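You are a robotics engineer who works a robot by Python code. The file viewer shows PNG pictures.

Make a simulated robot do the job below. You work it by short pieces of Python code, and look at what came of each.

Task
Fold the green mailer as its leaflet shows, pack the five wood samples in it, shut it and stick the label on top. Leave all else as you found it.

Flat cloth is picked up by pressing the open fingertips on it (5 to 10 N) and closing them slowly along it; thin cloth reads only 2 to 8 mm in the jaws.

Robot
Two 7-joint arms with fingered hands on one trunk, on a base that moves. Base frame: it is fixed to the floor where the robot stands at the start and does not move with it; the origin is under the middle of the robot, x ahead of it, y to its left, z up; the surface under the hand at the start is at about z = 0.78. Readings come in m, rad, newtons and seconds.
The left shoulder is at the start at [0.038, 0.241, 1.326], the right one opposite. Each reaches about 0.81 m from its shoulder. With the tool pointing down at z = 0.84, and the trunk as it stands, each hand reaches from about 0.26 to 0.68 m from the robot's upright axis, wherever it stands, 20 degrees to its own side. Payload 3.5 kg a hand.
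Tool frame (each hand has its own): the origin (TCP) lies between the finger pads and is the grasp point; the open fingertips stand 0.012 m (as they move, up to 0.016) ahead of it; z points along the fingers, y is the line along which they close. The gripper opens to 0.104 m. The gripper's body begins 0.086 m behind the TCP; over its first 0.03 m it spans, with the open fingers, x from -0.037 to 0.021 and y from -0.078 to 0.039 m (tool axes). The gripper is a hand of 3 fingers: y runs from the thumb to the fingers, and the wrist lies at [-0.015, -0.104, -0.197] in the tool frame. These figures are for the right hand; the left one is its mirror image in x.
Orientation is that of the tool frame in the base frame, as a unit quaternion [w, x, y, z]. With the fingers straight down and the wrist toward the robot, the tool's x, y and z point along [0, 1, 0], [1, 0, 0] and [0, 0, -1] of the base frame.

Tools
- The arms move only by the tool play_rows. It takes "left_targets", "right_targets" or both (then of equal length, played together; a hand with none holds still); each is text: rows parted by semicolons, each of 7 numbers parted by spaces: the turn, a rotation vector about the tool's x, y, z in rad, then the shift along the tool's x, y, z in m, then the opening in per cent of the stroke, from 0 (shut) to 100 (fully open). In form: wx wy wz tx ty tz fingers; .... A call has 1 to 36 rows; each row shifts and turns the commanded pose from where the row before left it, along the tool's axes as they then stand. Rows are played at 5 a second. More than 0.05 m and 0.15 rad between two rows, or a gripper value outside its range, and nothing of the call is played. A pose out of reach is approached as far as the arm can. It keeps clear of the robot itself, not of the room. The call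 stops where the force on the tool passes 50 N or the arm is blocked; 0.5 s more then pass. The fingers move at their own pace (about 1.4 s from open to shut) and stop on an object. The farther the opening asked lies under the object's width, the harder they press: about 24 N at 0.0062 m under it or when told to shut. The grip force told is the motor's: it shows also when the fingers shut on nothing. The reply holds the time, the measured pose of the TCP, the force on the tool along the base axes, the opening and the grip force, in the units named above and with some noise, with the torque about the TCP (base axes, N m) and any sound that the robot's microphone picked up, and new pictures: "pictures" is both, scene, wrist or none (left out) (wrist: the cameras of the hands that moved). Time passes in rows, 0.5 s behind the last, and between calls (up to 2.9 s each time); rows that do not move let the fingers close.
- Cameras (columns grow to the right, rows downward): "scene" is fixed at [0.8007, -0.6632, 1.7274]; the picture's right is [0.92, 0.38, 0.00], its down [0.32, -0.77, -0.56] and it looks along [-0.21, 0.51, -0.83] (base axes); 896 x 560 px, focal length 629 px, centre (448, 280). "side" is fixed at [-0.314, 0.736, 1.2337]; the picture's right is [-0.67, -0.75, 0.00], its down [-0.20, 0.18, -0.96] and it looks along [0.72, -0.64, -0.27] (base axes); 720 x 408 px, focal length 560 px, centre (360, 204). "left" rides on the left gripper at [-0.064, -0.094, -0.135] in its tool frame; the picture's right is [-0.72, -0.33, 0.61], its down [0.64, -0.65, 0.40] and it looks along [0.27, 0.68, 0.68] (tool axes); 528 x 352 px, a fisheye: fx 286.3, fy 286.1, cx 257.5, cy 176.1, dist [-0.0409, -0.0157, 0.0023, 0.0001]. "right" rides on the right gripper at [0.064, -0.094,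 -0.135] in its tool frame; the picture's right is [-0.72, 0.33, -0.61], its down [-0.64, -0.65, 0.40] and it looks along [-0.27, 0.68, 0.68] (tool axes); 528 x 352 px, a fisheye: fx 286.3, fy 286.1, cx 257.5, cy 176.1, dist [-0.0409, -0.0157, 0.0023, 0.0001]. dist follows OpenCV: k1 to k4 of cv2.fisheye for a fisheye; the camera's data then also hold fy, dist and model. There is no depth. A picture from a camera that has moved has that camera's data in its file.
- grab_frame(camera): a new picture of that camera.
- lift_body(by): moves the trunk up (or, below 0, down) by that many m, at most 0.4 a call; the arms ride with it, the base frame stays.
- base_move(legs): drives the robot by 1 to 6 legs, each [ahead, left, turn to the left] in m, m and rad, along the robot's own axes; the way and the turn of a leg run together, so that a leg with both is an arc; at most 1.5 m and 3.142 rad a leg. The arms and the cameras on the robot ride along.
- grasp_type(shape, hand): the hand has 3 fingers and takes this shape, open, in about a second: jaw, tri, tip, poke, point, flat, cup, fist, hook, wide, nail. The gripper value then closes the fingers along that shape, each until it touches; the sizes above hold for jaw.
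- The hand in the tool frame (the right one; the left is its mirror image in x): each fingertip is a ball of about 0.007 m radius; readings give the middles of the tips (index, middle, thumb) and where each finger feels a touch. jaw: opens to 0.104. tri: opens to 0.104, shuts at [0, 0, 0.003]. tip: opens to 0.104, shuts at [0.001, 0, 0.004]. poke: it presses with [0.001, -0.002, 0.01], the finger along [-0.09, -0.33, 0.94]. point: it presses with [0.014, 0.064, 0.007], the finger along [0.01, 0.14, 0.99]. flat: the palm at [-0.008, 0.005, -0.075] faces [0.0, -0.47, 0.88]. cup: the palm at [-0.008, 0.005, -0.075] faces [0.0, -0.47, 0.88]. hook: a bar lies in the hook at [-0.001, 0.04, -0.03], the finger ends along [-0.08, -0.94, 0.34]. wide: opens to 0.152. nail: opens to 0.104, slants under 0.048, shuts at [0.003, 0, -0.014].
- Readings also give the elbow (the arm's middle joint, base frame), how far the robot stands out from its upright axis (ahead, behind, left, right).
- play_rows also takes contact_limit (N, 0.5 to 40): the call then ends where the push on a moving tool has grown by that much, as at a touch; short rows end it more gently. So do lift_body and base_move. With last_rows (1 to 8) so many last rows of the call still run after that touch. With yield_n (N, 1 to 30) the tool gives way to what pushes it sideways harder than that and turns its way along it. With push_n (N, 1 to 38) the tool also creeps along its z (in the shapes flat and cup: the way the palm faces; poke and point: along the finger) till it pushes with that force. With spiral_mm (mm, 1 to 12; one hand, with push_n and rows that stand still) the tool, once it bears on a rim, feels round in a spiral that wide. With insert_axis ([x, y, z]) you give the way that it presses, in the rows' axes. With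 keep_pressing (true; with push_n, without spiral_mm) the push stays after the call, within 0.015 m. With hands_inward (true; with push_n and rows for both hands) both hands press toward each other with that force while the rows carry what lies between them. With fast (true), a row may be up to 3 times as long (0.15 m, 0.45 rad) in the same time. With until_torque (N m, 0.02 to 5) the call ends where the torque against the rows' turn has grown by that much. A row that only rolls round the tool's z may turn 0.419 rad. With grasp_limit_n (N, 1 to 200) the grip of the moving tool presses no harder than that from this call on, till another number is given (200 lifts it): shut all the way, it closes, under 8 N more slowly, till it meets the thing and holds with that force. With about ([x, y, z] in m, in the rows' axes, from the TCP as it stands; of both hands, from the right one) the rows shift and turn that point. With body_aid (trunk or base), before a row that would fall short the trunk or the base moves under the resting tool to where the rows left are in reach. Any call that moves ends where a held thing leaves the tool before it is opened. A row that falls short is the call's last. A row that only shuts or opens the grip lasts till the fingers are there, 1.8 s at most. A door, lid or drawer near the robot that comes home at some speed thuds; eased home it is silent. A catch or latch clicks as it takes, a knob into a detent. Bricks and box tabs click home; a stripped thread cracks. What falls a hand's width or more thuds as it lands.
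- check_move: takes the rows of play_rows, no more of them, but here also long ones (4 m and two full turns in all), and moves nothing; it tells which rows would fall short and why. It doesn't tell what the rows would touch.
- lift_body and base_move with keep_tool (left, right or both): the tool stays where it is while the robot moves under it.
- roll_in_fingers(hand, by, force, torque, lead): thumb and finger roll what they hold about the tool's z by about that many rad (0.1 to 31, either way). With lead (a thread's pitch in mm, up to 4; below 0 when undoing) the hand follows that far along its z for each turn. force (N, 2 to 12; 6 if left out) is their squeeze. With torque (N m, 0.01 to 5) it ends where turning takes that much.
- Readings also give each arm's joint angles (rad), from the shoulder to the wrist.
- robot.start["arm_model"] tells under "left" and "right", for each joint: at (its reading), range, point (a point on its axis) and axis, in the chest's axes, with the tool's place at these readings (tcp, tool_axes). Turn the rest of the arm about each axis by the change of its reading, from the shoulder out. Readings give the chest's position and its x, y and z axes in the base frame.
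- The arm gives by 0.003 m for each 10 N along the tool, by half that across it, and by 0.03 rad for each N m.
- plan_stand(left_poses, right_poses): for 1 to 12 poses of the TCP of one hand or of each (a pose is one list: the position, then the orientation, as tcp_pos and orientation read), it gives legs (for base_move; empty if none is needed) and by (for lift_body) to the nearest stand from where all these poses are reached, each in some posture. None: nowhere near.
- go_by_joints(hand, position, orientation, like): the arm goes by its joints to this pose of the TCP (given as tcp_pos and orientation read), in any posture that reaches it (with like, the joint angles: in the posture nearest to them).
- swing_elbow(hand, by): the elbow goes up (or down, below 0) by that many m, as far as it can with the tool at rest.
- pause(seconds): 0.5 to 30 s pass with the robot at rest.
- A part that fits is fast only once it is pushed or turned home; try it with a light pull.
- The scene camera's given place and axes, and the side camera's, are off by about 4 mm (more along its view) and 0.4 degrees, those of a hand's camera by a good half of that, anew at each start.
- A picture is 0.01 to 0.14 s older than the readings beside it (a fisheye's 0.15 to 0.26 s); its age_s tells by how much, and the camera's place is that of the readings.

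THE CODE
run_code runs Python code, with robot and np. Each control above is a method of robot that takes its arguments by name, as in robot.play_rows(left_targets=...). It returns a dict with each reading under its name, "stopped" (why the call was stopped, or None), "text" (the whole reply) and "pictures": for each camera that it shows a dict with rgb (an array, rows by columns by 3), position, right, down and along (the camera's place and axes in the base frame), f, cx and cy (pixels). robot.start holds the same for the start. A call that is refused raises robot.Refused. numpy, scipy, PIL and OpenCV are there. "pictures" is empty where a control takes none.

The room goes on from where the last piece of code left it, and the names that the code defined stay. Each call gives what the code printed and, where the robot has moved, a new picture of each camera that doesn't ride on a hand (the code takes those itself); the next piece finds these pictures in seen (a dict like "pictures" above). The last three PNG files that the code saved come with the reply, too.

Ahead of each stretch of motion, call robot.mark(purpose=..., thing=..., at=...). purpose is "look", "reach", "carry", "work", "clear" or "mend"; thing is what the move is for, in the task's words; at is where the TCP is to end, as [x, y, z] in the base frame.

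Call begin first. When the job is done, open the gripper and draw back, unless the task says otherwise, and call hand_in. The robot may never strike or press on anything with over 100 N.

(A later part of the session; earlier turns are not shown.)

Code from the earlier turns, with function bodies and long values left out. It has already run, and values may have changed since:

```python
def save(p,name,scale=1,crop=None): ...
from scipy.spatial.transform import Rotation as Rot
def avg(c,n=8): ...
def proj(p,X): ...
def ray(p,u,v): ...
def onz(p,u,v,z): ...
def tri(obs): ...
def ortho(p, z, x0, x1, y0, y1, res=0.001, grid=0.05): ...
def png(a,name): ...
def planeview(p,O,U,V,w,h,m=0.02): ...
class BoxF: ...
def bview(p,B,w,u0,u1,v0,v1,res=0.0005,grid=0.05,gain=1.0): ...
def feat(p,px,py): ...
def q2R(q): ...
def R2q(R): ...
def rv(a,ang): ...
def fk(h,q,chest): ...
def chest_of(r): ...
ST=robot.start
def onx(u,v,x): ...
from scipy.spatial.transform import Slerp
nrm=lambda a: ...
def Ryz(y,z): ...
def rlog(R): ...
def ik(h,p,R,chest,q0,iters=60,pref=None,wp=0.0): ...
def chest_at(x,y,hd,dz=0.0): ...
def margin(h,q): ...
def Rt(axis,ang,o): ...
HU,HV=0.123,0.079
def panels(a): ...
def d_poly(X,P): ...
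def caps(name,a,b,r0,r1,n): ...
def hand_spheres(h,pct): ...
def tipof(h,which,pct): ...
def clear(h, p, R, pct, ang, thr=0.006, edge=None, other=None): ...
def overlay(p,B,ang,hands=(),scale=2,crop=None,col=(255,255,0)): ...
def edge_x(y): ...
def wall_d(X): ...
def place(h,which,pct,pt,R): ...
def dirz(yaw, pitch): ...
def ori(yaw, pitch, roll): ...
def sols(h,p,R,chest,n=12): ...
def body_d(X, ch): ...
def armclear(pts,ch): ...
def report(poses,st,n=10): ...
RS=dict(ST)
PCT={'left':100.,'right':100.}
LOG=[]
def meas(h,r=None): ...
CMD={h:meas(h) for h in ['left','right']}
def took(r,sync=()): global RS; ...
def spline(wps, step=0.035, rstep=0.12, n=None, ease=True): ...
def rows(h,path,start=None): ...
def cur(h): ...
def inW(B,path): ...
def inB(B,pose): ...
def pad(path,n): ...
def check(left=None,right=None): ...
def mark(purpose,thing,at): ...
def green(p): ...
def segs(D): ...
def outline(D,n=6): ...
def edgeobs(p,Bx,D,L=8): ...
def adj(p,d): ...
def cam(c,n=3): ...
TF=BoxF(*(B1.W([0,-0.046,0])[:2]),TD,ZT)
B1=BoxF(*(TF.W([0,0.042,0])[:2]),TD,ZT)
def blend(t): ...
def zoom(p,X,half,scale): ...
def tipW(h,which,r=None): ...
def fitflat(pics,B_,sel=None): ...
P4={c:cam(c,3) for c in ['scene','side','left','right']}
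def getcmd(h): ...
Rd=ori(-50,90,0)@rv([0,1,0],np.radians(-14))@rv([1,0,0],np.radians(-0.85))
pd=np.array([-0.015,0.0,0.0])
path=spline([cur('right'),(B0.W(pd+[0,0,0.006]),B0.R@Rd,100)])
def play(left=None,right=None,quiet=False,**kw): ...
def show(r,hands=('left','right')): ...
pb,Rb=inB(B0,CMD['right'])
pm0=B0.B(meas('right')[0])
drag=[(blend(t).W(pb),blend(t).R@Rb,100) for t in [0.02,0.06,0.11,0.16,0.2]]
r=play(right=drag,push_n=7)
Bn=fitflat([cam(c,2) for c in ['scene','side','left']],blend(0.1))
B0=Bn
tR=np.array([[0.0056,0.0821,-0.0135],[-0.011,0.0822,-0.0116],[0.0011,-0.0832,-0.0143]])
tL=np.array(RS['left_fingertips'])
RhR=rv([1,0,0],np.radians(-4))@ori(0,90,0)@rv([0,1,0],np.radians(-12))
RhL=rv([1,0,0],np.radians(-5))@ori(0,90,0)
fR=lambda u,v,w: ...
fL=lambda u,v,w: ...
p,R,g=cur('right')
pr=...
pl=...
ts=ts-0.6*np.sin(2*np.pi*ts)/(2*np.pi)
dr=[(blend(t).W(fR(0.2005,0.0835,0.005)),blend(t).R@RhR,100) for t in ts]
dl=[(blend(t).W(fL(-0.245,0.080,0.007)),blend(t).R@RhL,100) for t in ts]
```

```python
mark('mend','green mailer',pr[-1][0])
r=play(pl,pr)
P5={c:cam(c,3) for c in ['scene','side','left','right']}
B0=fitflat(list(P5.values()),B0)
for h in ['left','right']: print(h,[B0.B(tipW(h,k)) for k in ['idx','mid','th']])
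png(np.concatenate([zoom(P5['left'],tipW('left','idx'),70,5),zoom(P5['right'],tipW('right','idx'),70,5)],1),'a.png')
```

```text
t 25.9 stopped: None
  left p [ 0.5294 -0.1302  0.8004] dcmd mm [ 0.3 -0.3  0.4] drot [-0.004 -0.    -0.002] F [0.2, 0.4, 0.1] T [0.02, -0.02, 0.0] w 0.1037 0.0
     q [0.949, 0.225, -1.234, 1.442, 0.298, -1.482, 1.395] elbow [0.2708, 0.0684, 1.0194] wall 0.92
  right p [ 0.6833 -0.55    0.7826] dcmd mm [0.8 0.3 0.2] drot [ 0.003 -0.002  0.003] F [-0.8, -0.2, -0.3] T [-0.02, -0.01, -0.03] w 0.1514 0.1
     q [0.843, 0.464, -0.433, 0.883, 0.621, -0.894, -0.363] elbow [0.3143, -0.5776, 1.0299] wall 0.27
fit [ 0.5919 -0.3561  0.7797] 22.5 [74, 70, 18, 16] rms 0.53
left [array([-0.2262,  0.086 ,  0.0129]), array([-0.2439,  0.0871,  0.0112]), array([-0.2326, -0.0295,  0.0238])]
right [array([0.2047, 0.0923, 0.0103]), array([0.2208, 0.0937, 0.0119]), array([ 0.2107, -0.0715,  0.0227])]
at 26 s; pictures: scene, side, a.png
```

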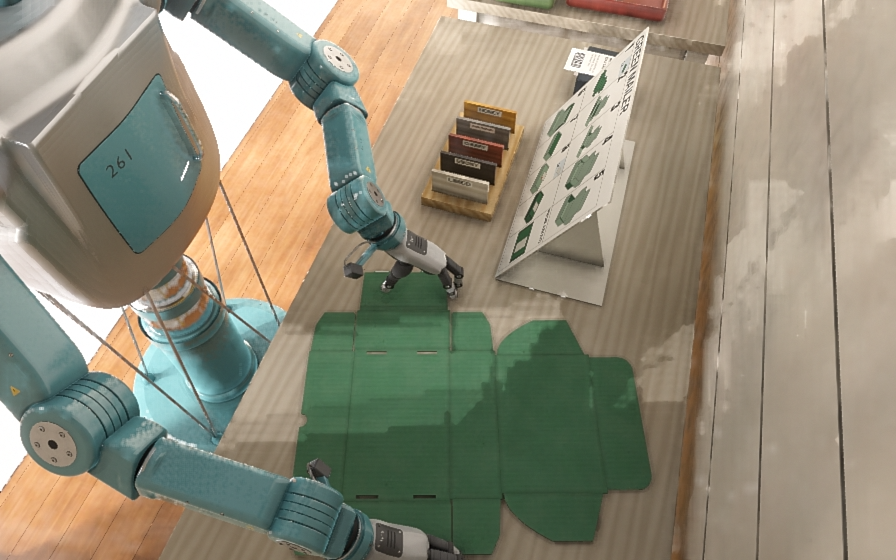

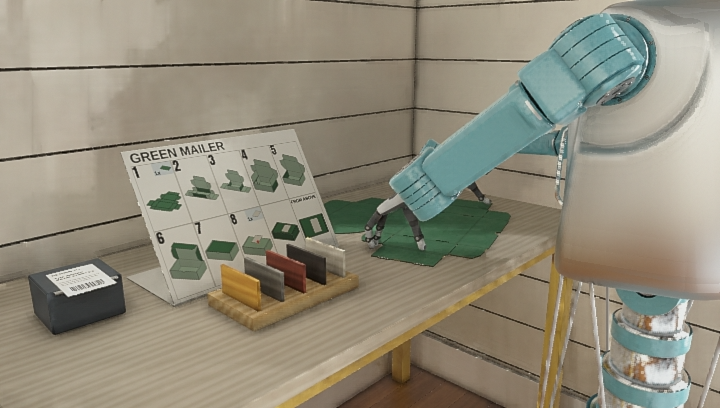

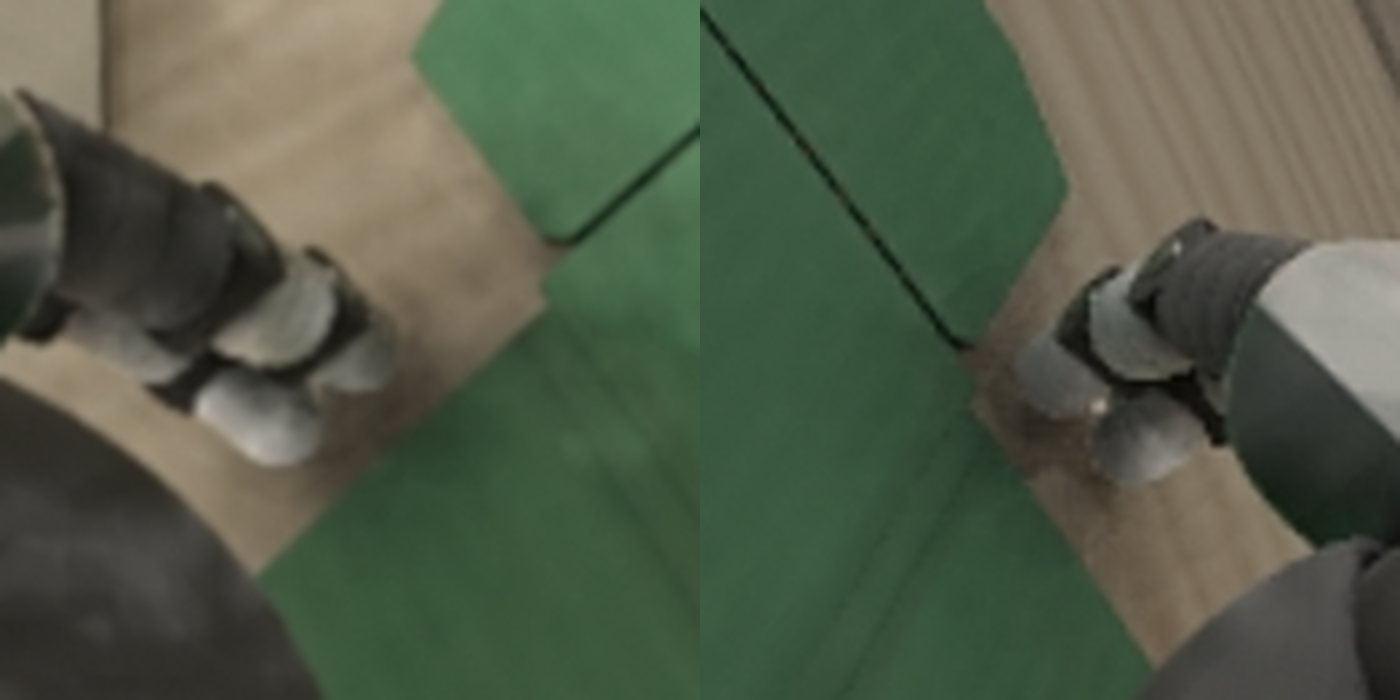

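```python
mark('carry','green mailer',B1.W(fR(0.2005,0.0835,0.005)))
pr=[(B0.W(fR(0.204,0.089,0.004)),B0.R@RhR,100)]*3; pl=[(B0.W(fL(-0.245,0.085,0.0065)),B0.R@RhL,100)]*3
pr+=[(B0.W(fR(0.2012,0.0845,0.004)),B0.R@RhR,100)]; pl+=[(B0.W(fL(-0.245,0.081,0.0065)),B0.R@RhL,100)]
for t in [0.03,0.08,0.15,0.22,0.28]:
    pr.append((blend(t).W(fR(0.2005,0.0835,0.004)),blend(t).R@RhR,100)); pl.append((blend(t).W(fL(-0.245,0.080,0.0065)),blend(t).R@RhL,100))
r=play(pl,pr,push_n=3)
P5={c:cam(c,2) for c in ['scene','side','left','right']}
Bn=fitflat(list(P5.values()),blend(0.27)); print(blend(0.28).o,blend(0.28).deg)
for h in ['left','right']: print(h,[Bn.B(tipW(h,k)) for k in ['idx','mid','th']])
png(np.concatenate([zoom(P5['left'],tipW('left','idx'),70,5),zoom(P5['right'],tipW('right','idx'),70,5)],1),'a.png')
```

```text
t 28.4 stopped: None
  left p [ 0.4805 -0.1129  0.796 ] dcmd mm [ 0.  -0.6 -0.3] drot [ 0.    -0.005  0.   ] F [1.4, -0.3, 1.9] T [0.07, -0.15, -0.02] w 0.1037 0.1
     q [0.866, 0.375, -1.257, 1.702, 0.267, -1.51, 1.393] elbow [0.2443, 0.1137, 1.007] wall 0.96
  right p [ 0.5971 -0.5393  0.7766] dcmd mm [2.3 1.  2.8] drot [ 0.007 -0.017  0.001] F [1.8, 0.4, 4.4] T [0.16, -0.3, -0.06] w 0.1521 0.0
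     q [0.48, 0.586, -0.365, 1.452, 0.449, -1.033, 0.002] elbow [0.2293, -0.6191, 0.9872] wall 0.24
  * left_touch : [None, [0.0087, 0.06, 0.0108], None]
     rel [None, array([-2.6,  1. ,  6.6]), None]
  * right_touch : [[0.0076, 0.0846, -0.0098], [-0.0076, 0.0864, -0.0074], None]
     rel [array([1.5, 1.4, 5.3]), array([2.7, 3.1, 6.4]), None]
fit [ 0.5314 -0.3392  0.7797] 17.95 [86, 74, 14, 15] rms 0.56
[ 0.5309 -0.3406  0.7797] 17.701010237306512
left [array([-0.2247,  0.08  ,  0.008 ]), array([-0.242 ,  0.0798,  0.0072]), array([-0.2313, -0.037 ,  0.0191])]
right [array([0.2017, 0.0846, 0.0061]), array([0.2181, 0.0848, 0.0082]), array([ 0.2065, -0.0811,  0.0155])]
at 28 s; pictures: scene, side, a.png
```

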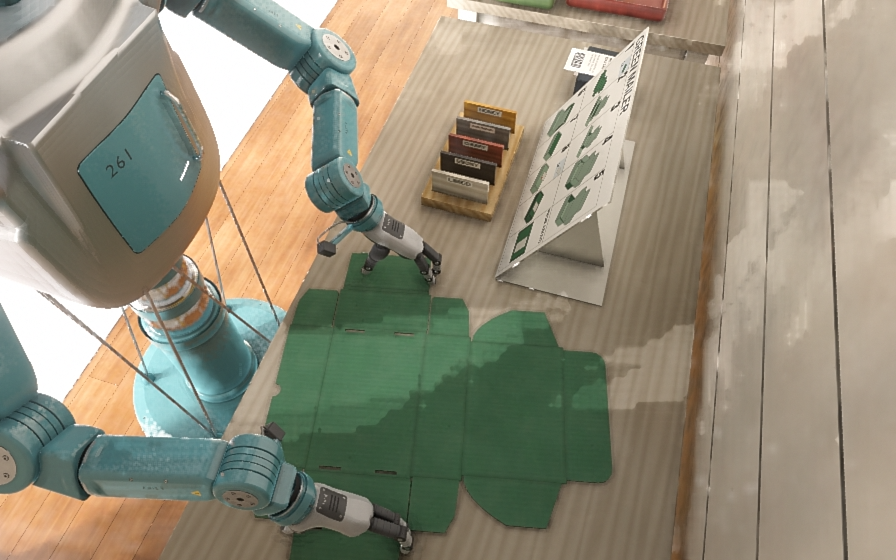

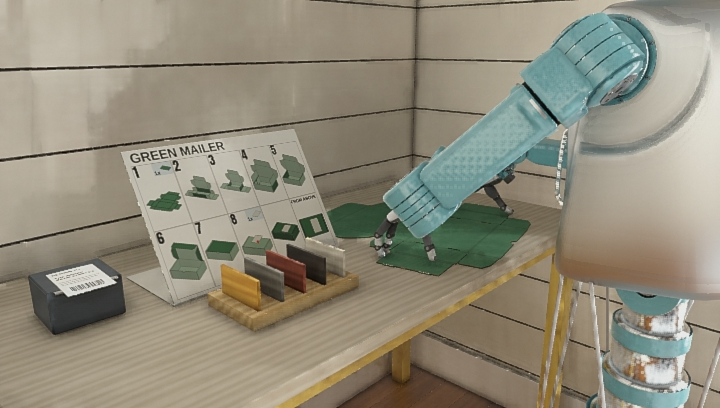

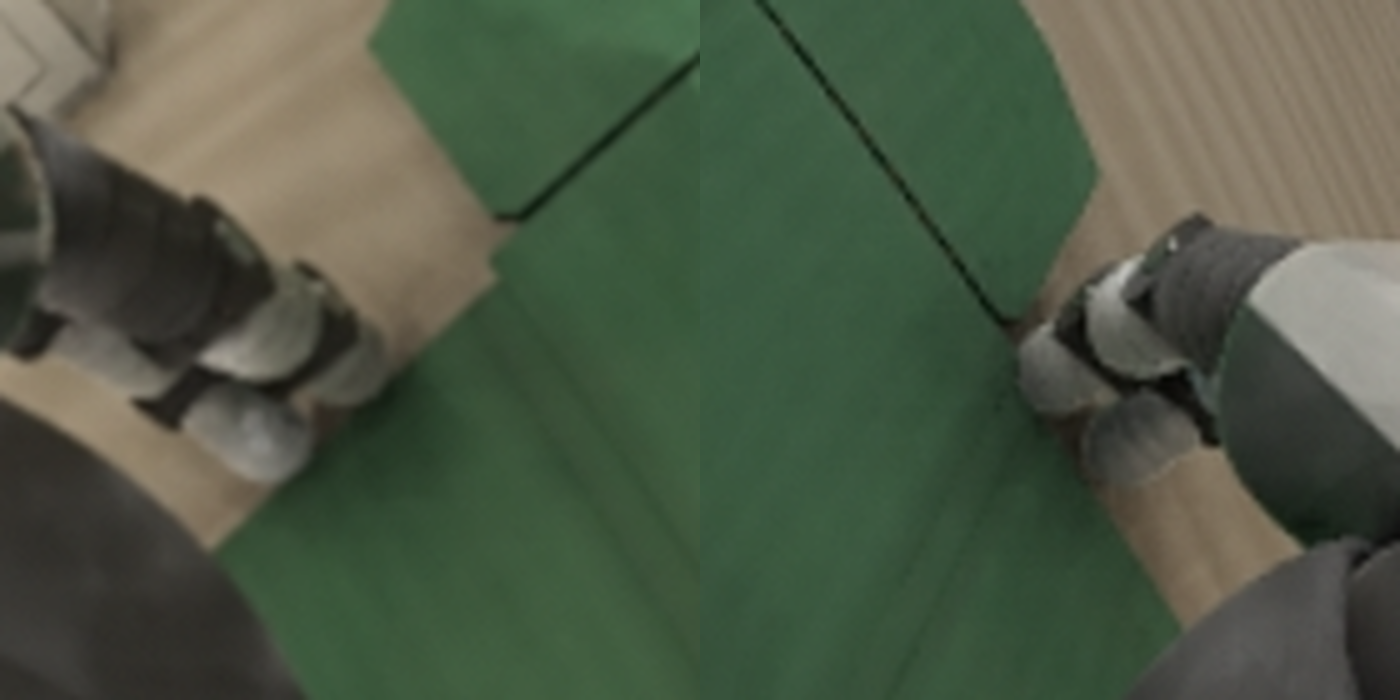

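```python
Bt=blend(0.28); cr=inB(Bt,CMD['right']); cl=inB(Bt,CMD['left'])
ts=np.linspace(0,1,12)[1:]; ts=0.28+0.72*(ts-0.5*np.sin(2*np.pi*ts)/(2*np.pi))
pr=[(blend(t).W(cr[0]),blend(t).R@cr[1],100) for t in ts]; pl=[(blend(t).W(cl[0]+[0,0.001,0]),blend(t).R@cl[1],100) for t in ts]
r=play(pl,pr,push_n=2)
P5={c:cam(c,3) for c in ['scene','side','left','right']}
Bn=fitflat(list(P5.values()),B1,sel=lambda x:x[1]>-0.03); print(B1.o,B1.deg, 'edge v',Bn.B(TF.o))
png(overlay(P5['scene'],Bn,{},[],2,(100,100,700,560)),'a.png')
```

```text
t 31.1 stopped: None
  left p [ 0.3751 -0.0669  0.7966] dcmd mm [ 0.5  0.7 -0. ] drot [-0.    -0.005  0.004] F [0.2, 0.5, 0.9] T [0.0, -0.01, -0.03] w 0.1036 0.1
     q [0.705, 0.71, -1.307, 2.154, 0.195, -1.463, 1.344] elbow [0.1752, 0.1965, 1.0183] wall 1.05
  right p [ 0.3949 -0.5089  0.7786] dcmd mm [ 1.4 -0.8  1.6] drot [-0.001 -0.01   0.   ] F [-0.4, 0.3, 1.9] T [0.03, -0.21, -0.03] w 0.1512 0.1
     q [-0.192, 0.609, -0.236, 2.215, 0.019, -1.283, 0.497] elbow [0.0653, -0.6431, 0.9673] wall 0.23
  * left_touch : [None, [0.0111, 0.0567, 0.0095], None]
     rel [None, array([-0.2, -2.3,  5.3]), None]
  * right_touch : [[0.0079, 0.0848, -0.0099], None, None]
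     rel [array([1.6, 1.2, 4. ]), None, None]
fit [ 0.3756 -0.2977  0.7797] 5.08 [73, 50, 14, 16] rms 0.68
[ 0.374  -0.3007  0.7797] 5.35 edge v [ 0.003  -0.0438  0.    ]
at 31 s; pictures: scene, side, a.png
```

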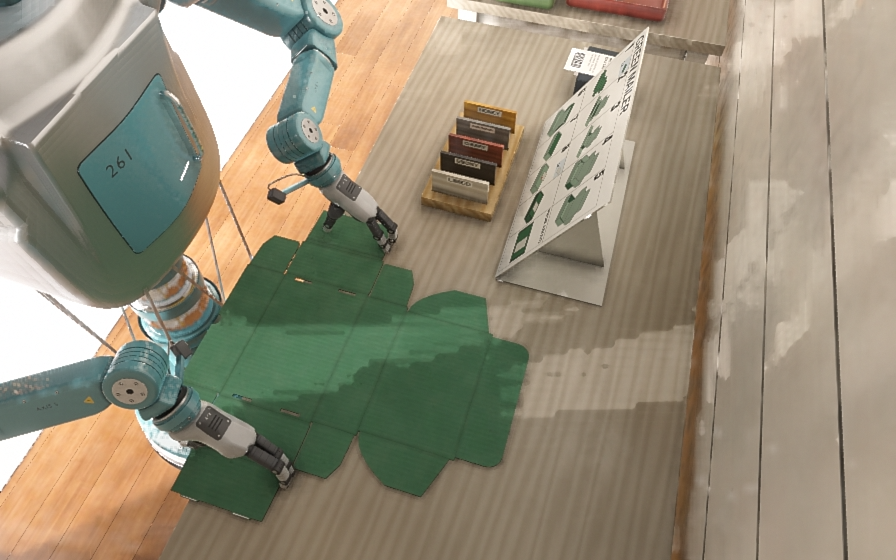

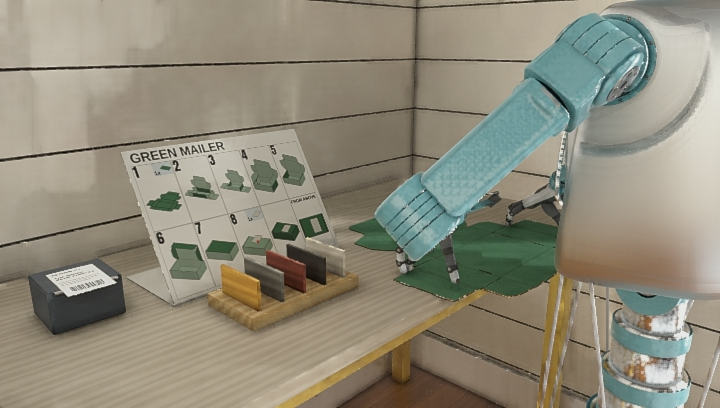

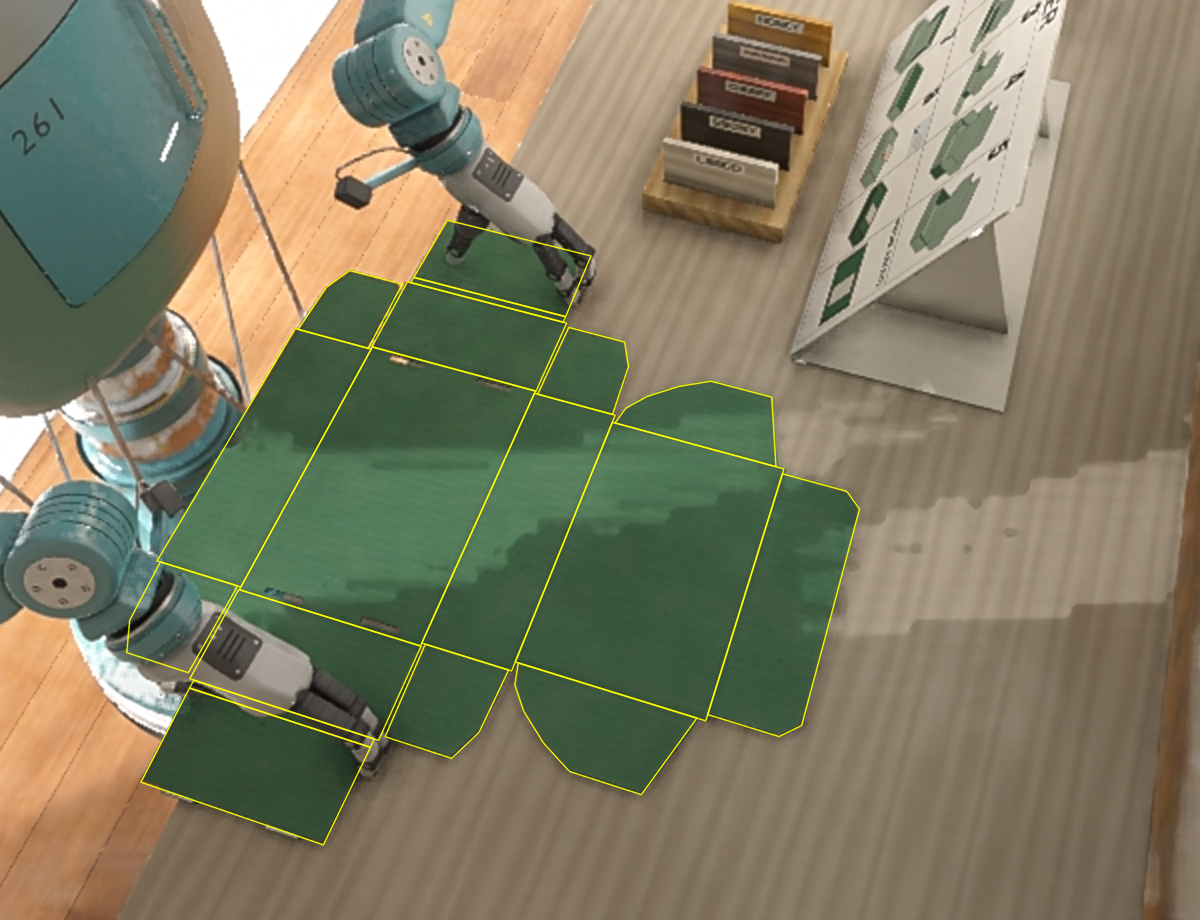

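```python
B=Bn; EDGE=-0.0435
r4=[l for l in LOG if l.get('right_shape')=='wide'][0]; p4,R4=meas('right',r4)
def unz(p,X,half,scale,px,py):
    u,v=proj(p,X); return (p,int(u)-half+(px+0.5)/scale-0.5,int(v)-half+(py+0.5)/scale-0.5)
c4=p4+[0,0,0.04]
for k,(a,b) in dict(iM=((268,240),(815,305)),iP=((210,300),(790,375)),iD=((197,355),(785,412)),mM=((238,235),(795,275)),mP=((175,287),(750,350)),mD=((158,348),(755,388)),tK=((385,278),(1002,262)),tI=((420,322),(1037,290)),tT=((438,340),(1060,280))).items():
    X,e=tri([unz(P4['side'],c4,60,5,*a),unz(P4['left'],c4,100,3,b[0]-600,b[1])]); print(k,R4.T@(X-p4),e)
```

```text
iM [ 0.0168  0.0354 -0.0816] [array([-0.3, -0.2]), array([0.6, 0.3])]
iP [ 0.0139  0.0628 -0.0499] [array([1.5, 0.9]), array([-3.1, -1.5])]
iD [ 0.0138  0.0725 -0.0233] [array([0.7, 0.4]), array([-1.4, -0.7])]
mM [-0.0048  0.0388 -0.0797] [array([0.1, 0. ]), array([-0.2, -0.1])]
mP [-0.0028  0.0746 -0.0549] [array([1.1, 0.8]), array([-2.4, -1.2])]
mD [-0.0062  0.0831 -0.0231] [array([0.9, 0.6]), array([-1.8, -0.9])]
tK [ 0.0067 -0.0488 -0.0476] [array([0.9, 0.3]), array([-1.7, -0.7])]
tI [ 0.0125 -0.0649 -0.0236] [array([-0.1, -0.1]), array([0.2, 0.1])]
tT [ 0.0031 -0.0832 -0.0091] [array([-0.4, -0.1]), array([0.6, 0.2])]
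at 31 s; pictures: none, as the robot has not moved
```

```python
SHAPE={'left':'jaw','right':'wide'}
J_={'iP':[(0.012,0.026,-0.040),(0.014,0.043,-0.042),(0.012,0.062,-0.052)],'iD':[(0.009,0.018,-0.015),(0.011,0.052,-0.017),(0.010,0.075,-0.030)],'idx':[(0.006,0.007,0.004),(0.0063,0.058,0.0025),(0.0056,0.082,-0.0135)],
    'mP':[(-0.011,0.038,-0.038),(-0.009,0.062,-0.044),(-0.007,0.075,-0.056)],'mD':[(-0.011,0.023,-0.014),(-0.008,0.064,-0.017),(-0.008,0.083,-0.030)],'mid':[(-0.011,0.007,0.004),(-0.011,0.059,0.0043),(-0.011,0.082,-0.0116)],
    'tm':[(0.005,-0.032,-0.052),(0.005,-0.047,-0.054),(0.005,-0.049,-0.052)],'tI':[(0.004,-0.021,-0.021),(0.006,-0.056,-0.022),(0.008,-0.066,-0.027)],'th':[(0,-0.008,0.003),(0,-0.0585,0.002),(0.001,-0.083,-0.014)]}
def jpt(h,k,pct):
    o=pct/100*(0.152 if SHAPE[h]=='wide' else 0.104); A=np.array(J_[k]); return np.array([np.interp(o,[0,0.104,0.152],A[:,i]) for i in range(3)])
def hand_spheres(h,pct):
    g=lambda k:jpt(h,k,pct); S=[]
    for nm,M,Pp,Dd,T in [('idx',(0.012,0.028,-0.087),g('iP'),g('iD'),g('idx')),('mid',(-0.012,0.034,-0.088),g('mP'),g('mD'),g('mid'))]:
        S+=caps(nm+'1',M,Pp,0.011,0.010,8)+caps(nm+'2',Pp,Dd,0.009,0.008,6)+caps(nm+'3',Dd,T,0.0075,0.0065,6)
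    S+=caps('th1',(0.003,-0.034,-0.095),g('tm'),0.017,0.014,6)+caps('th2',g('tm'),g('tI'),0.011,0.009,6)+caps('th3',g('tI'),g('th'),0.0085,0.0065,6)
    for x in (-0.014,0.006): S+=caps('palm',(x,0.026,-0.094),(x,-0.035,-0.112),0.018,0.024,7)
    S+=caps('flange',(-0.015,-0.053,-0.129),(-0.015,-0.075,-0.158),0.037,0.042,3)+[('wrist',np.array([-0.015,-0.104,-0.197]),0.055)]
    S+=[('cam',np.array([0.068,-0.102,-0.143]),0.019)]+caps('cam',(0.06,-0.098,-0.14),(0.02,-0.07,-0.15),0.008,0.008,4)
    C=np.array([s[1] for s in S])
    if h=='left': C=C*[-1,1,1]
    return [s[0] for s in S],C,np.array([s[2] for s in S])
def tipof(h,which,pct):
    t=np.zeros(3) if which=='tcp' else (jpt(h,'idx',pct)+jpt(h,'mid',pct))/2 if which=='fing' else jpt(h,which,pct)
    return t*([-1,1,1] if h=='left' else 1)
def chest_at(x,y,hd):
    # the chest as it is now, on another stand
    x0,y0,h0=RS['robot x, y, heading']; c=chest_of(RS); Rz=rv([0,0,1],np.radians(hd)-h0)
    return (np.array([x,y,0])+Rz@(c[0]-[x0,y0,0]),Rz@c[1])
def track(h,path,ch,q0,label=''):
    # follows a path (base frame) by least joint motion; prints the worst figures
    q=np.array(q0,float); rec=[]
    for p,R,g in path:
        q,e,pts=ik(h,p,R,ch,q,40); rec.append((e,margin(h,q).min(),wall_d(pts[3]),armclear(pts,ch),pts[3][2]))
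    rec=np.array(rec); print(label,'err %.3f margin %.2f wall %.2f body %.2f elbow z %.2f'%(rec[:,0].max(),rec[:,1].min(),rec[:,2].min(),rec[:,3].min(),rec[:,4].min()),'q',q.round(2))
    return q
def rocked(pose,deg):
    M=Rt([1,0,0],deg,[0,EDGE,0]); return (M[:3,:3]@pose[0]+M[:3,3],M[:3,:3]@pose[1],pose[2])
Rh=ori(25,90,0)@rv([1,0,0],np.radians(-0.8)); GH=55
hold=(place('left','th',GH,[-0.035,-0.070,0.0023+0.0072],Rh),Rh,GH)
print([hold[0]+Rh@tipof('left',k,GH) for k in ['idx','mid','th']])
def onback(th,u,r,off): # point at radius r from the back crease, off behind the panel
    t=np.radians(th); return np.array([u,HV+r*np.cos(t)+off*np.sin(t),0.001+r*np.sin(t)-off*np.cos(t)])
Rw=ori(-70,3,125)
for th,u,R_,g in [(0,0.135,Rw,100),(30,0.115,Rw,100),(60,0.105,ori(-80,5,115),85),(90,0.105,ori(-90,10,100),70),(115,0.105,ori(-95,15,90),68)]:
    pt=onback(th,u,0.11,0.008) if th else np.array([u,0.192,0.022])
    p=place('right','idx',g,pt,R_); print(th,clear('right',p,R_,g,dict(B=th,rock=8 if th==0 else 0,edge=EDGE),other=hold), clear('left',*hold,dict(B=th,edge=EDGE),0.015))
    report({'':('right',B.W(p),B.R@R_)},chest_at(-0.08,-0.27,5.5),6)
report({'hold':('left',B.W(hold[0]),B.R@hold[1])},chest_at(-0.08,-0.27,5.5),6)
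```

```text
[array([ 0.0005, -0.0084,  0.0098]), array([-0.0148, -0.0006,  0.0088]), array([-0.035 , -0.07  ,  0.0095])]
0 ['mid1-eBR -10', 'idx2-wR -9', 'mid3-table 2'] ['mid3-floor -0', 'th3-F 5', 'mid3-table 2']

    6 reach 0.487 [ 0.33  0.34 -0.19  1.36  1.31 -0.63  0.98] [ 0.1  -0.59  0.94] wall 0.27 body 0.13 wrist [ 0.37 -0.55  0.9 ]
30 ['idx3-lid -0', 'mid1-eBR 1', 'idx3-wR -7'] ['mid3-floor -0', 'th3-F 5', 'mid3-table 2']

    5 reach 0.457 [ 0.26  0.22 -0.05  1.54  1.07 -0.77  1.11] [ 0.08 -0.56  0.93] wall 0.31 body 0.10 wrist [ 0.36 -0.53  0.93]
60 ['idx3-lid -6', 'mid1-wR -9'] ['mid3-floor -0', 'th3-F 5', 'mid3-table 2']

    6 reach 0.438 [ 0.22  0.51 -0.23  1.64  1.44 -0.65  0.88] [ 0.07 -0.64  0.95] wall 0.23 body 0.17 wrist [ 0.34 -0.56  0.94]
90 ['idx3-lid -3', 'idx2-wR -9'] ['mid3-floor -0', 'th3-F 5', 'mid3-table 2']

    5 reach 0.439 [ 0.12  0.34  0.09  1.64  1.56 -1.02  0.31] [ 0.04 -0.6   0.93] wall 0.27 body 0.13 wrist [ 0.32 -0.6   0.93]
115 ['mid3-lid -6', 'idx1-wR -9'] ['mid3-floor -0', 'th3-F 5', 'mid3-table 2']

    4 reach 0.438 [ 0.03  0.41  0.08  1.64  1.74 -1.05 -0.03] [ 0.02 -0.62  0.94] wall 0.25 body 0.15 wrist [ 0.3  -0.62  0.91]

   hold 5 reach 0.417 [ 0.27 -0.07 -0.76  1.75 -0.15 -1.28  0.34] [ 0.03 -0.06  0.92] wall 0.81 body -0.02 wrist [ 0.24 -0.23  0.99]
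at 31 s; pictures: none, as the robot has not moved
```

```python
mark('reach','green mailer',meas('left')[0])
r=took(robot.base_move(legs=[[-0.095,-0.025,0.0]],keep_tool='both'))
for h in ['left','right']: getcmd(h)
show(r); print(r['robot x, y, heading'],r['chest position'],r['stands out'])
P5={c:cam(c,3) for c in ['scene','side','left','right']}
B=fitflat([P5['scene'],P5['side']],B,sel=lambda x:x[1]>-0.03); print('edge v',B.B(TF.o))
```

```text
t 34.0 stopped: None
  left p [ 0.3744 -0.0661  0.797 ] dcmd mm [ 0.1  0.6 -0.2] drot [ 0.001 -0.001 -0.   ] F [0.2, 0.0, 0.5] T [0.0, -0.01, -0.01] w 0.1039 0.1
     q [0.845, 0.681, -1.237, 1.859, 0.387, -1.269, 1.173] elbow [0.1111, 0.157, 1.0336] wall 1.02
  right p [ 0.3933 -0.5062  0.7778] dcmd mm [-1.   0.4 -0.1] drot [0.001 0.    0.002] F [0.2, -1.3, 1.9] T [0.07, -0.21, -0.03] w 0.1515 0.0
     q [0.166, 0.468, -0.346, 1.937, 0.037, -1.344, 0.412] elbow [0.0609, -0.6296, 0.9456] wall 0.24
  * right_touch : [[0.0085, 0.0847, -0.0097], None, None]
     rel [array([2.5, 2.8, 4. ]), None, None]
[-0.0829, -0.2723, 0.103] [-0.0393, -0.2692, 1.2181] [0.553, 0.24, 0.479, 0.439]
fit [ 0.3729 -0.2978  0.7797] 5.28 [73, 50] rms 0.45
edge v [ 0.003  -0.0411  0.    ]
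at 34 s; pictures: scene, side
```

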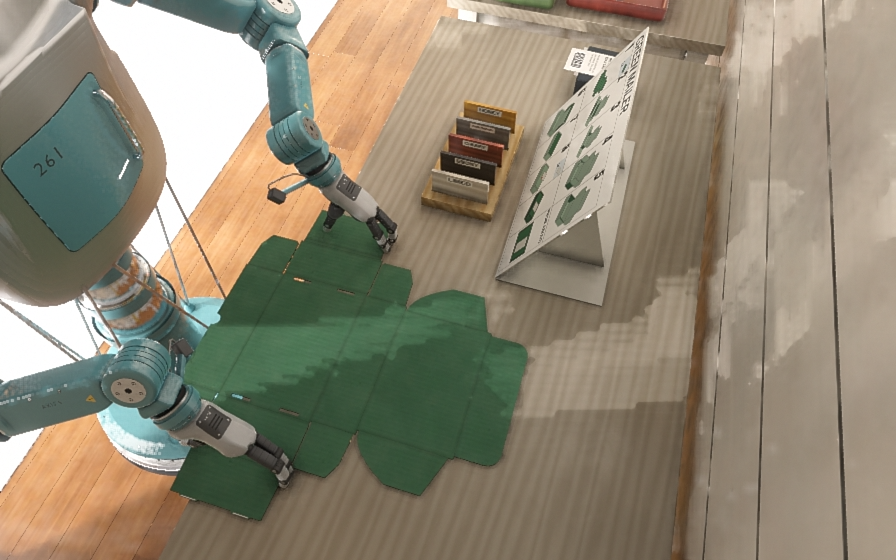

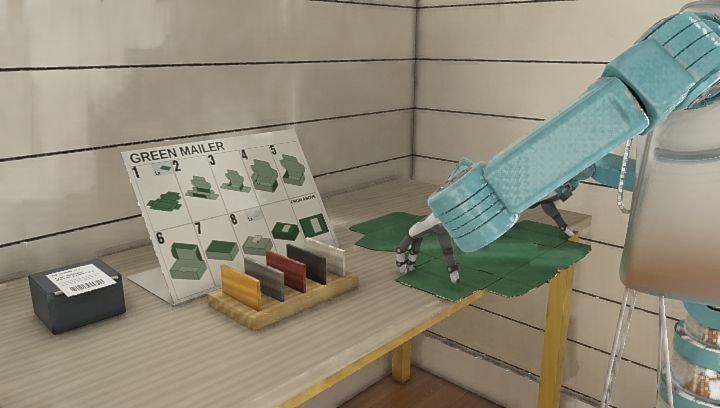

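```python
EDGE=-0.041
def lowest(h,R,g):
    N,C,r=hand_spheres(h,g); return ((C@R.T)[:,2]-r).min()
ch=chest_of(RS)
for g in (68,100):
  for yaw in (-70,-85):
    for roll in (125,150):
      for pitch in (0,10):
        R_=ori(yaw,pitch,roll); p=place('right','fing',g,[0.14,0.205,0],R_); p[2]=0.002-lowest('right',R_,g)
        sh=fk('right',np.zeros(7),ch)[2][1]; wr=B.W(p+R_@[-0.015,-0.104,-0.197])
        print(g,yaw,roll,pitch,clear('right',p,R_,g,dict(rock=9,edge=EDGE),0.01),'reach %.3f'%np.linalg.norm(wr-sh),(p+R_@tipof('right','idx',g)).round(3),(p+R_@tipof('right','mid',g)).round(3))
```

```text
68 -70 125 0 ['palm-eBR 5', 'idx2-wR -6', 'mid1-table 2'] reach 0.524 [0.142 0.209 0.027] [0.138 0.201 0.012]
68 -70 125 10 ['palm-eBR 7', 'idx2-wR -9', 'mid3-table 2'] reach 0.507 [0.141 0.209 0.023] [0.139 0.201 0.008]
68 -70 150 0 ['idx2-wR -4', 'mid1-table 2'] reach 0.534 [0.143 0.211 0.023] [0.137 0.199 0.014]
68 -70 150 10 ['idx2-wR -6', 'mid2-table 2'] reach 0.522 [0.143 0.212 0.019] [0.137 0.198 0.009]
68 -85 125 0 ['idx2-wR -7', 'mid1-table 2'] reach 0.568 [0.141 0.209 0.027] [0.139 0.201 0.012]
68 -85 125 10 ['idx2-wR -8', 'mid3-table 2'] reach 0.548 [0.14  0.21  0.023] [0.14  0.2   0.008]
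68 -85 150 0 ['idx2-wR -4', 'mid1-table 2'] reach 0.580 [0.142 0.212 0.023] [0.138 0.198 0.014]
68 -85 150 10 ['idx2-wR -7', 'mid2-table 2'] reach 0.562 [0.141 0.212 0.019] [0.139 0.198 0.009]
100 -70 125 0 ['palm-eBR -9', 'idx2-wR -5', 'mid3-table 2'] reach 0.505 [0.143 0.209 0.022] [0.137 0.201 0.008]
100 -70 125 10 ['mid1-eBR 4', 'idx2-wR -9', 'mid3-table 2'] reach 0.488 [0.141 0.21  0.022] [0.139 0.2   0.008]
100 -70 150 0 ['idx2-wR -3', 'mid2-table 2'] reach 0.517 [0.143 0.211 0.018] [0.137 0.199 0.009]
100 -70 150 10 ['idx2-wR -8', 'mid3-table 2'] reach 0.506 [0.143 0.212 0.017] [0.137 0.198 0.009]
100 -85 125 0 ['palm-eBR 6', 'idx2-wR -5', 'mid3-table 2'] reach 0.544 [0.141 0.21  0.022] [0.139 0.2   0.008]
100 -85 125 10 ['idx2-wR -9', 'mid3-table 2'] reach 0.523 [0.14  0.21  0.022] [0.14  0.2   0.008]
100 -85 150 0 ['idx2-wR -4', 'mid2-table 2'] reach 0.560 [0.142 0.212 0.018] [0.138 0.198 0.009]
100 -85 150 10 ['idx2-wR -10', 'mid3-table 2'] reach 0.542 [0.141 0.212 0.017] [0.139 0.198 0.009]
at 34 s; pictures: none, as the robot has not moved
```

```python
def audit(h,path,ang,thr=0.004,other=None,Bf=None):
    Bf=Bf or B
    for i,po in enumerate(path):
        a=ang[i] if isinstance(ang,list) else ang
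        o=other[min(i,len(other)-1)] if isinstance(other,list) else other
        c=clear(h,*inB(Bf,po),a,thr,edge=EDGE,other=None if o is None else inB(Bf,o))
        if c: print('  ',h,i,c)
Rh=ori(25,90,0)@rv([1,0,0],np.radians(-0.3))
hold=(place('left','th',GH,[-0.03,-0.0685,0.0023+0.0072],Rh),Rh,GH)
up=lambda po,d:(po[0]+np.asarray(d,float),po[1],po[2])
Rw=ori(-72,2,145); pw=place('right','fing',100,[0.14,0.205,0],Rw); pw[2]=0.003-lowest('right',Rw,100)
wing=(pw,Rw,100); wpre=(pw-Rw[:,2]*0.058+[0,0,0.004],Rw,100)
l0=inB(B,cur('left')); r0=inB(B,cur('right'))
Rm=Slerp([0,1],Rot.from_matrix([r0[1],Rw]))
pr=inW(B,spline([r0,up(r0,[0.004,0.006,0.03]),(np.array([0.21,0.07,0.075]),Rm(0.45).as_matrix(),100),up(wpre,[0.004,-0.008,0.018]),wpre]))
pl=inW(B,spline([l0,up(l0,[0.002,0.004,0.02]),(np.array([-0.08,-0.025,0.045]),Rh,GH+8),up(hold,[0,0,0.006])],n=len(pr)))
print(len(pr)); audit('right',pr,{},other=pl); audit('left',pl,{})
track('right',pr,ch,RS['right_joint angles']); track('left',pl,ch,RS['left_joint angles']); check(pl,pr)
```

```text
23
 err 0.000 margin 0.43 wall 0.24 body 0.09 elbow z 0.95 q [ 0.58  0.06  0.51  1.22  0.82 -1.41  1.03]
 err 0.000 margin 0.56 wall 0.89 body 0.08 elbow z 1.00 q [ 0.87  0.22 -1.43  1.75  0.21 -1.29  1.06]
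every row is in reach
left fingertips at the last pose, as now bent (base frame): [[0.389, -0.312, 0.795], [0.395, -0.296, 0.794], [0.28, -0.266, 0.795]]
right fingertips at the last pose, as now bent (base frame): [[0.583, -0.478, 0.805], [0.571, -0.475, 0.794], [0.488, -0.453, 0.937]]
at 34 s; pictures: scene, side
```

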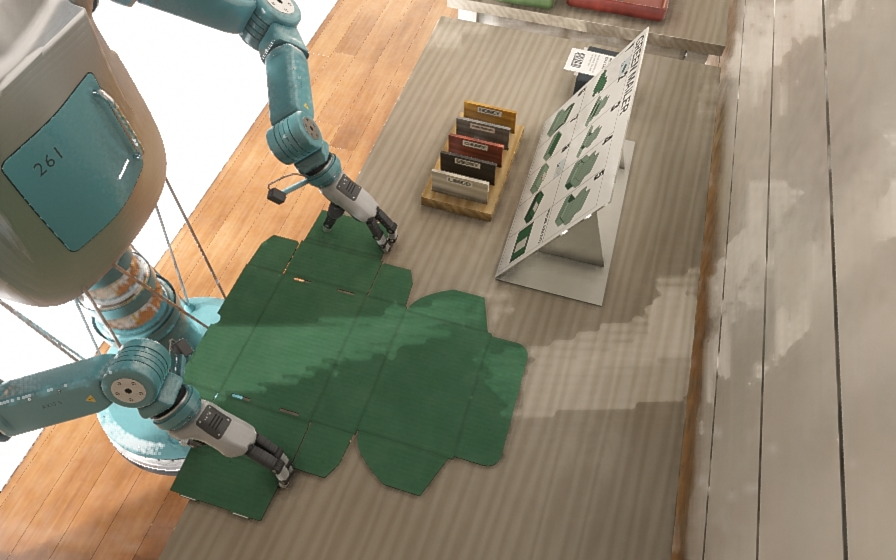

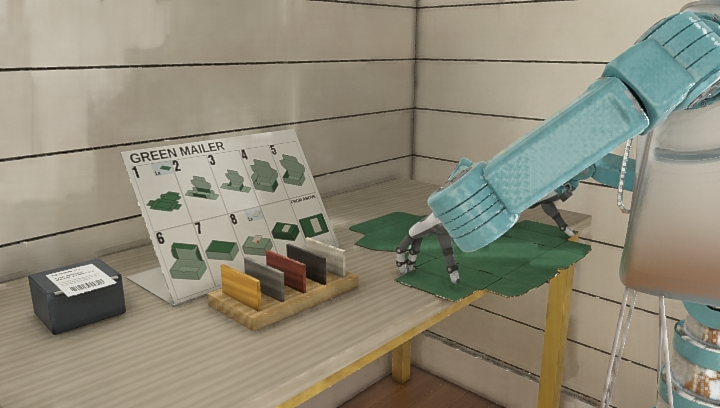

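```python
mark('reach','green mailer',pr[-1][0])
r=play(pl,pr); print(r['left_fingertips'])
for h in ['left','right']: print(h,[B.B(tipW(h,k)) for k in ['idx','mid','th']])
P6={c:cam(c,3) for c in ['scene','side','left','right']}
hs=[(h,*meas(h),PCT[h]) for h in ['left','right']]
png(overlay(P6['scene'],B,{},hs,2,(100,150,600,560)),'a.png'); png(overlay(P6['left'],B,{},[],2),'b.png'); png(overlay(P6['right'],B,{},[],2),'c.png')
```

```text
t 39.1 stopped: None
  left p [ 0.3353 -0.287   0.7979] dcmd mm [-0.3 -0.7  0.1] drot [0.001 0.002 0.002] F [0.0, -0.2, 0.2] T [0.01, 0.01, -0.02] w 0.0589 0.1
     q [0.86, 0.218, -1.429, 1.751, 0.211, -1.292, 1.058] elbow [0.1561, 0.0326, 0.9965] wall 0.89
  right p [ 0.5368 -0.4503  0.8683] dcmd mm [0.1 0.2 0. ] drot [-0.     0.     0.003] F [0.2, -0.3, 1.1] T [-0.02, 0.06, -0.05] w 0.152 0.1
     q [0.511, 0.202, 0.278, 1.23, 1.031, -1.274, 1.14] elbow [0.1518, -0.5593, 0.9546] wall 0.30
[[-0.0069, 0.0356, 0.0043], [0.0103, 0.0359, 0.0039], [-0.0003, -0.0368, 0.0034]]
left [array([ 0.007, -0.007,  0.014]), array([-0.0084,  0.0005,  0.0144]), array([-0.0294, -0.0699,  0.0147])]
right [array([0.198 , 0.1937, 0.0255]), array([0.1936, 0.1796, 0.0146]), array([0.1644, 0.1009, 0.1574])]
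at 39 s; pictures: scene, side, a.png, b.png, c.png
```

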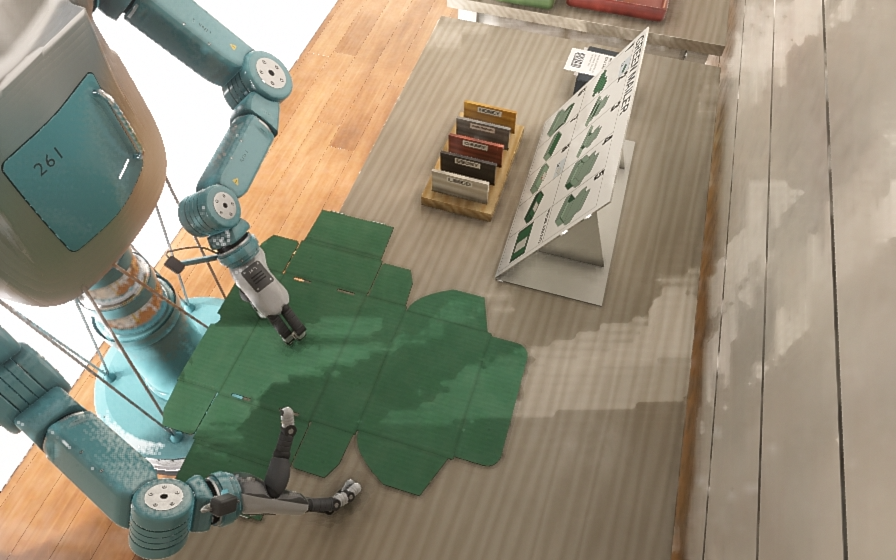

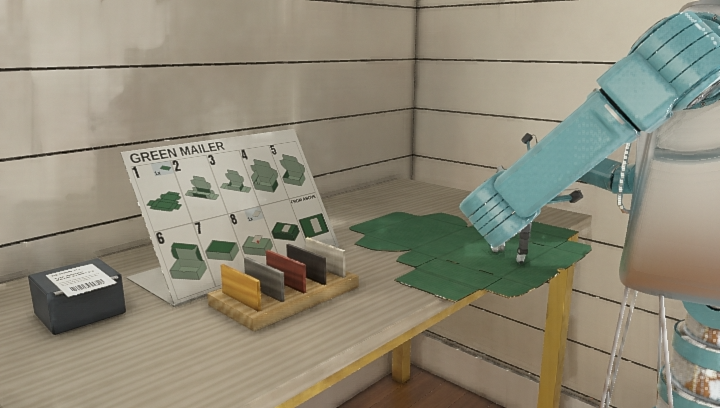

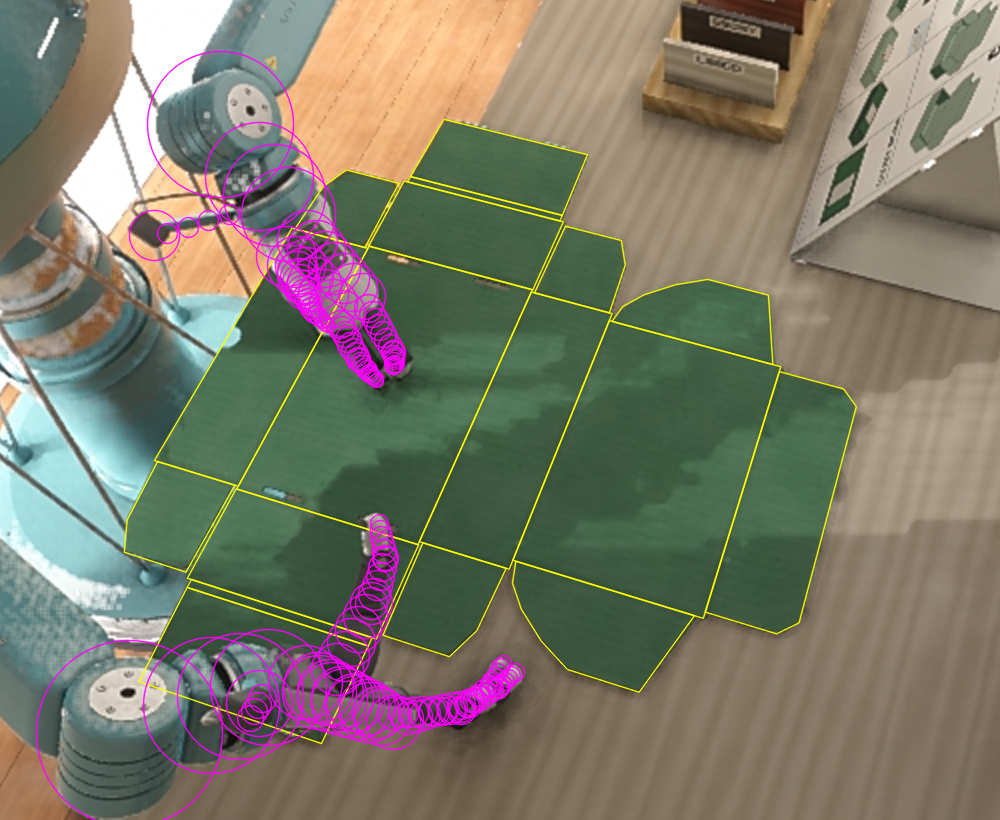

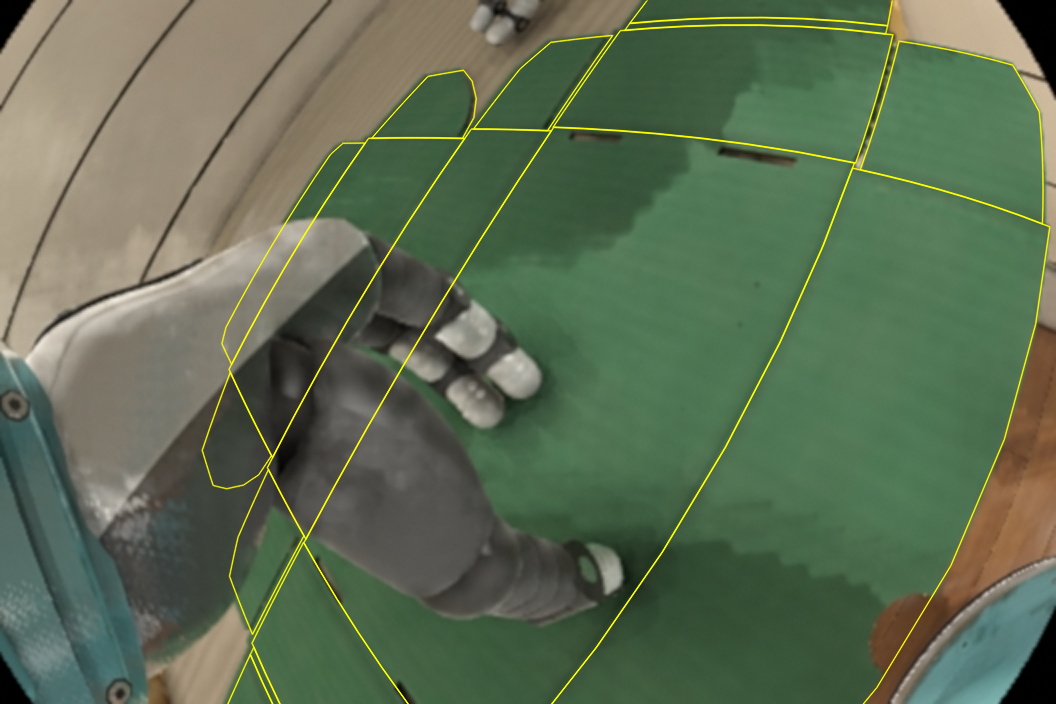

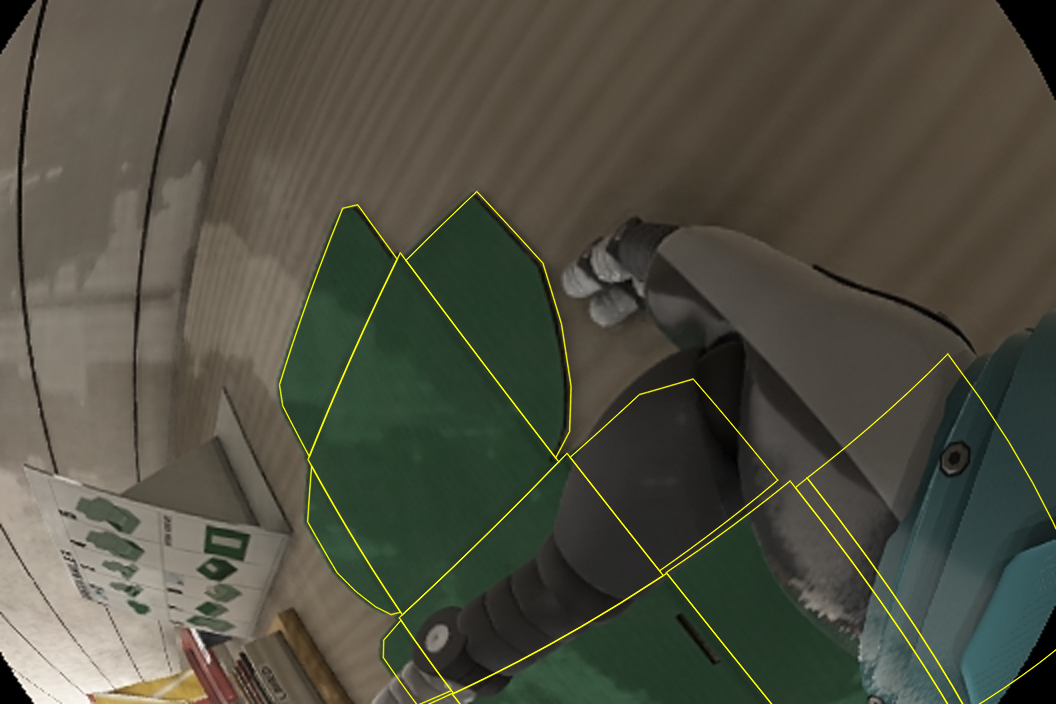

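```python
hp=up(hold,[0,0.001,-0.0055])
pl=inW(B,[up(hold,[0,0.001,0.001]),up(hold,[0,0.001,-0.003]),hp]+[rocked(hp,a) for a in (2,5,7.5,9,9,9)])
mark('work','green mailer',pl[-1][0])
r=play(pl)
P6={c:cam(c,3) for c in ['scene','side','left','right']}
A=dict(rock=9,edge=EDGE)
png(overlay(P6['side'],B,A,[],4,(320,150,640,340)),'a.png'); png(overlay(P6['left'],B,A,[],2),'b.png'); png(overlay(P6['right'],B,A,[],2),'c.png')
```

```text
t 41.1 stopped: None
  left p [ 0.3345 -0.2897  0.7954] dcmd mm [-0.9 -3.4  8.2] drot [-0.007 -0.003 -0.004] F [-2.8, 3.2, 15.3] T [0.02, 0.24, -0.04] w 0.0534 0.9
     q [0.803, 0.229, -1.484, 1.78, -0.031, -1.272, 1.121] elbow [0.1453, 0.0334, 0.9875] wall 0.89
  right p [ 0.5335 -0.4501  0.8697] dcmd mm [-3.2  0.4  1.4] drot [-0.003  0.001  0.002] F [0.5, 0.4, 0.1] T [0.0, 0.01, -0.01] w 0.152 0.0
     q [0.51, 0.202, 0.278, 1.232, 1.03, -1.274, 1.141] elbow [0.1494, -0.5589, 0.9532] wall 0.30
  * left_mean force : [-3.04, 2.23, 15.94]
  * left_touch : [[-0.0096, 0.034, 0.0121], [0.01, 0.0326, 0.0119], [-0.0025, -0.0388, 0.0106]]
     rel [array([-4.2,  0.9,  7.5]), array([-0.9, -1.9,  8.3]), array([-4. , -4. ,  8.8])]
  * right_mean force : [-0.27, 0.17, 0.26]
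at 41 s; pictures: scene, side, a.png, b.png, c.png
```

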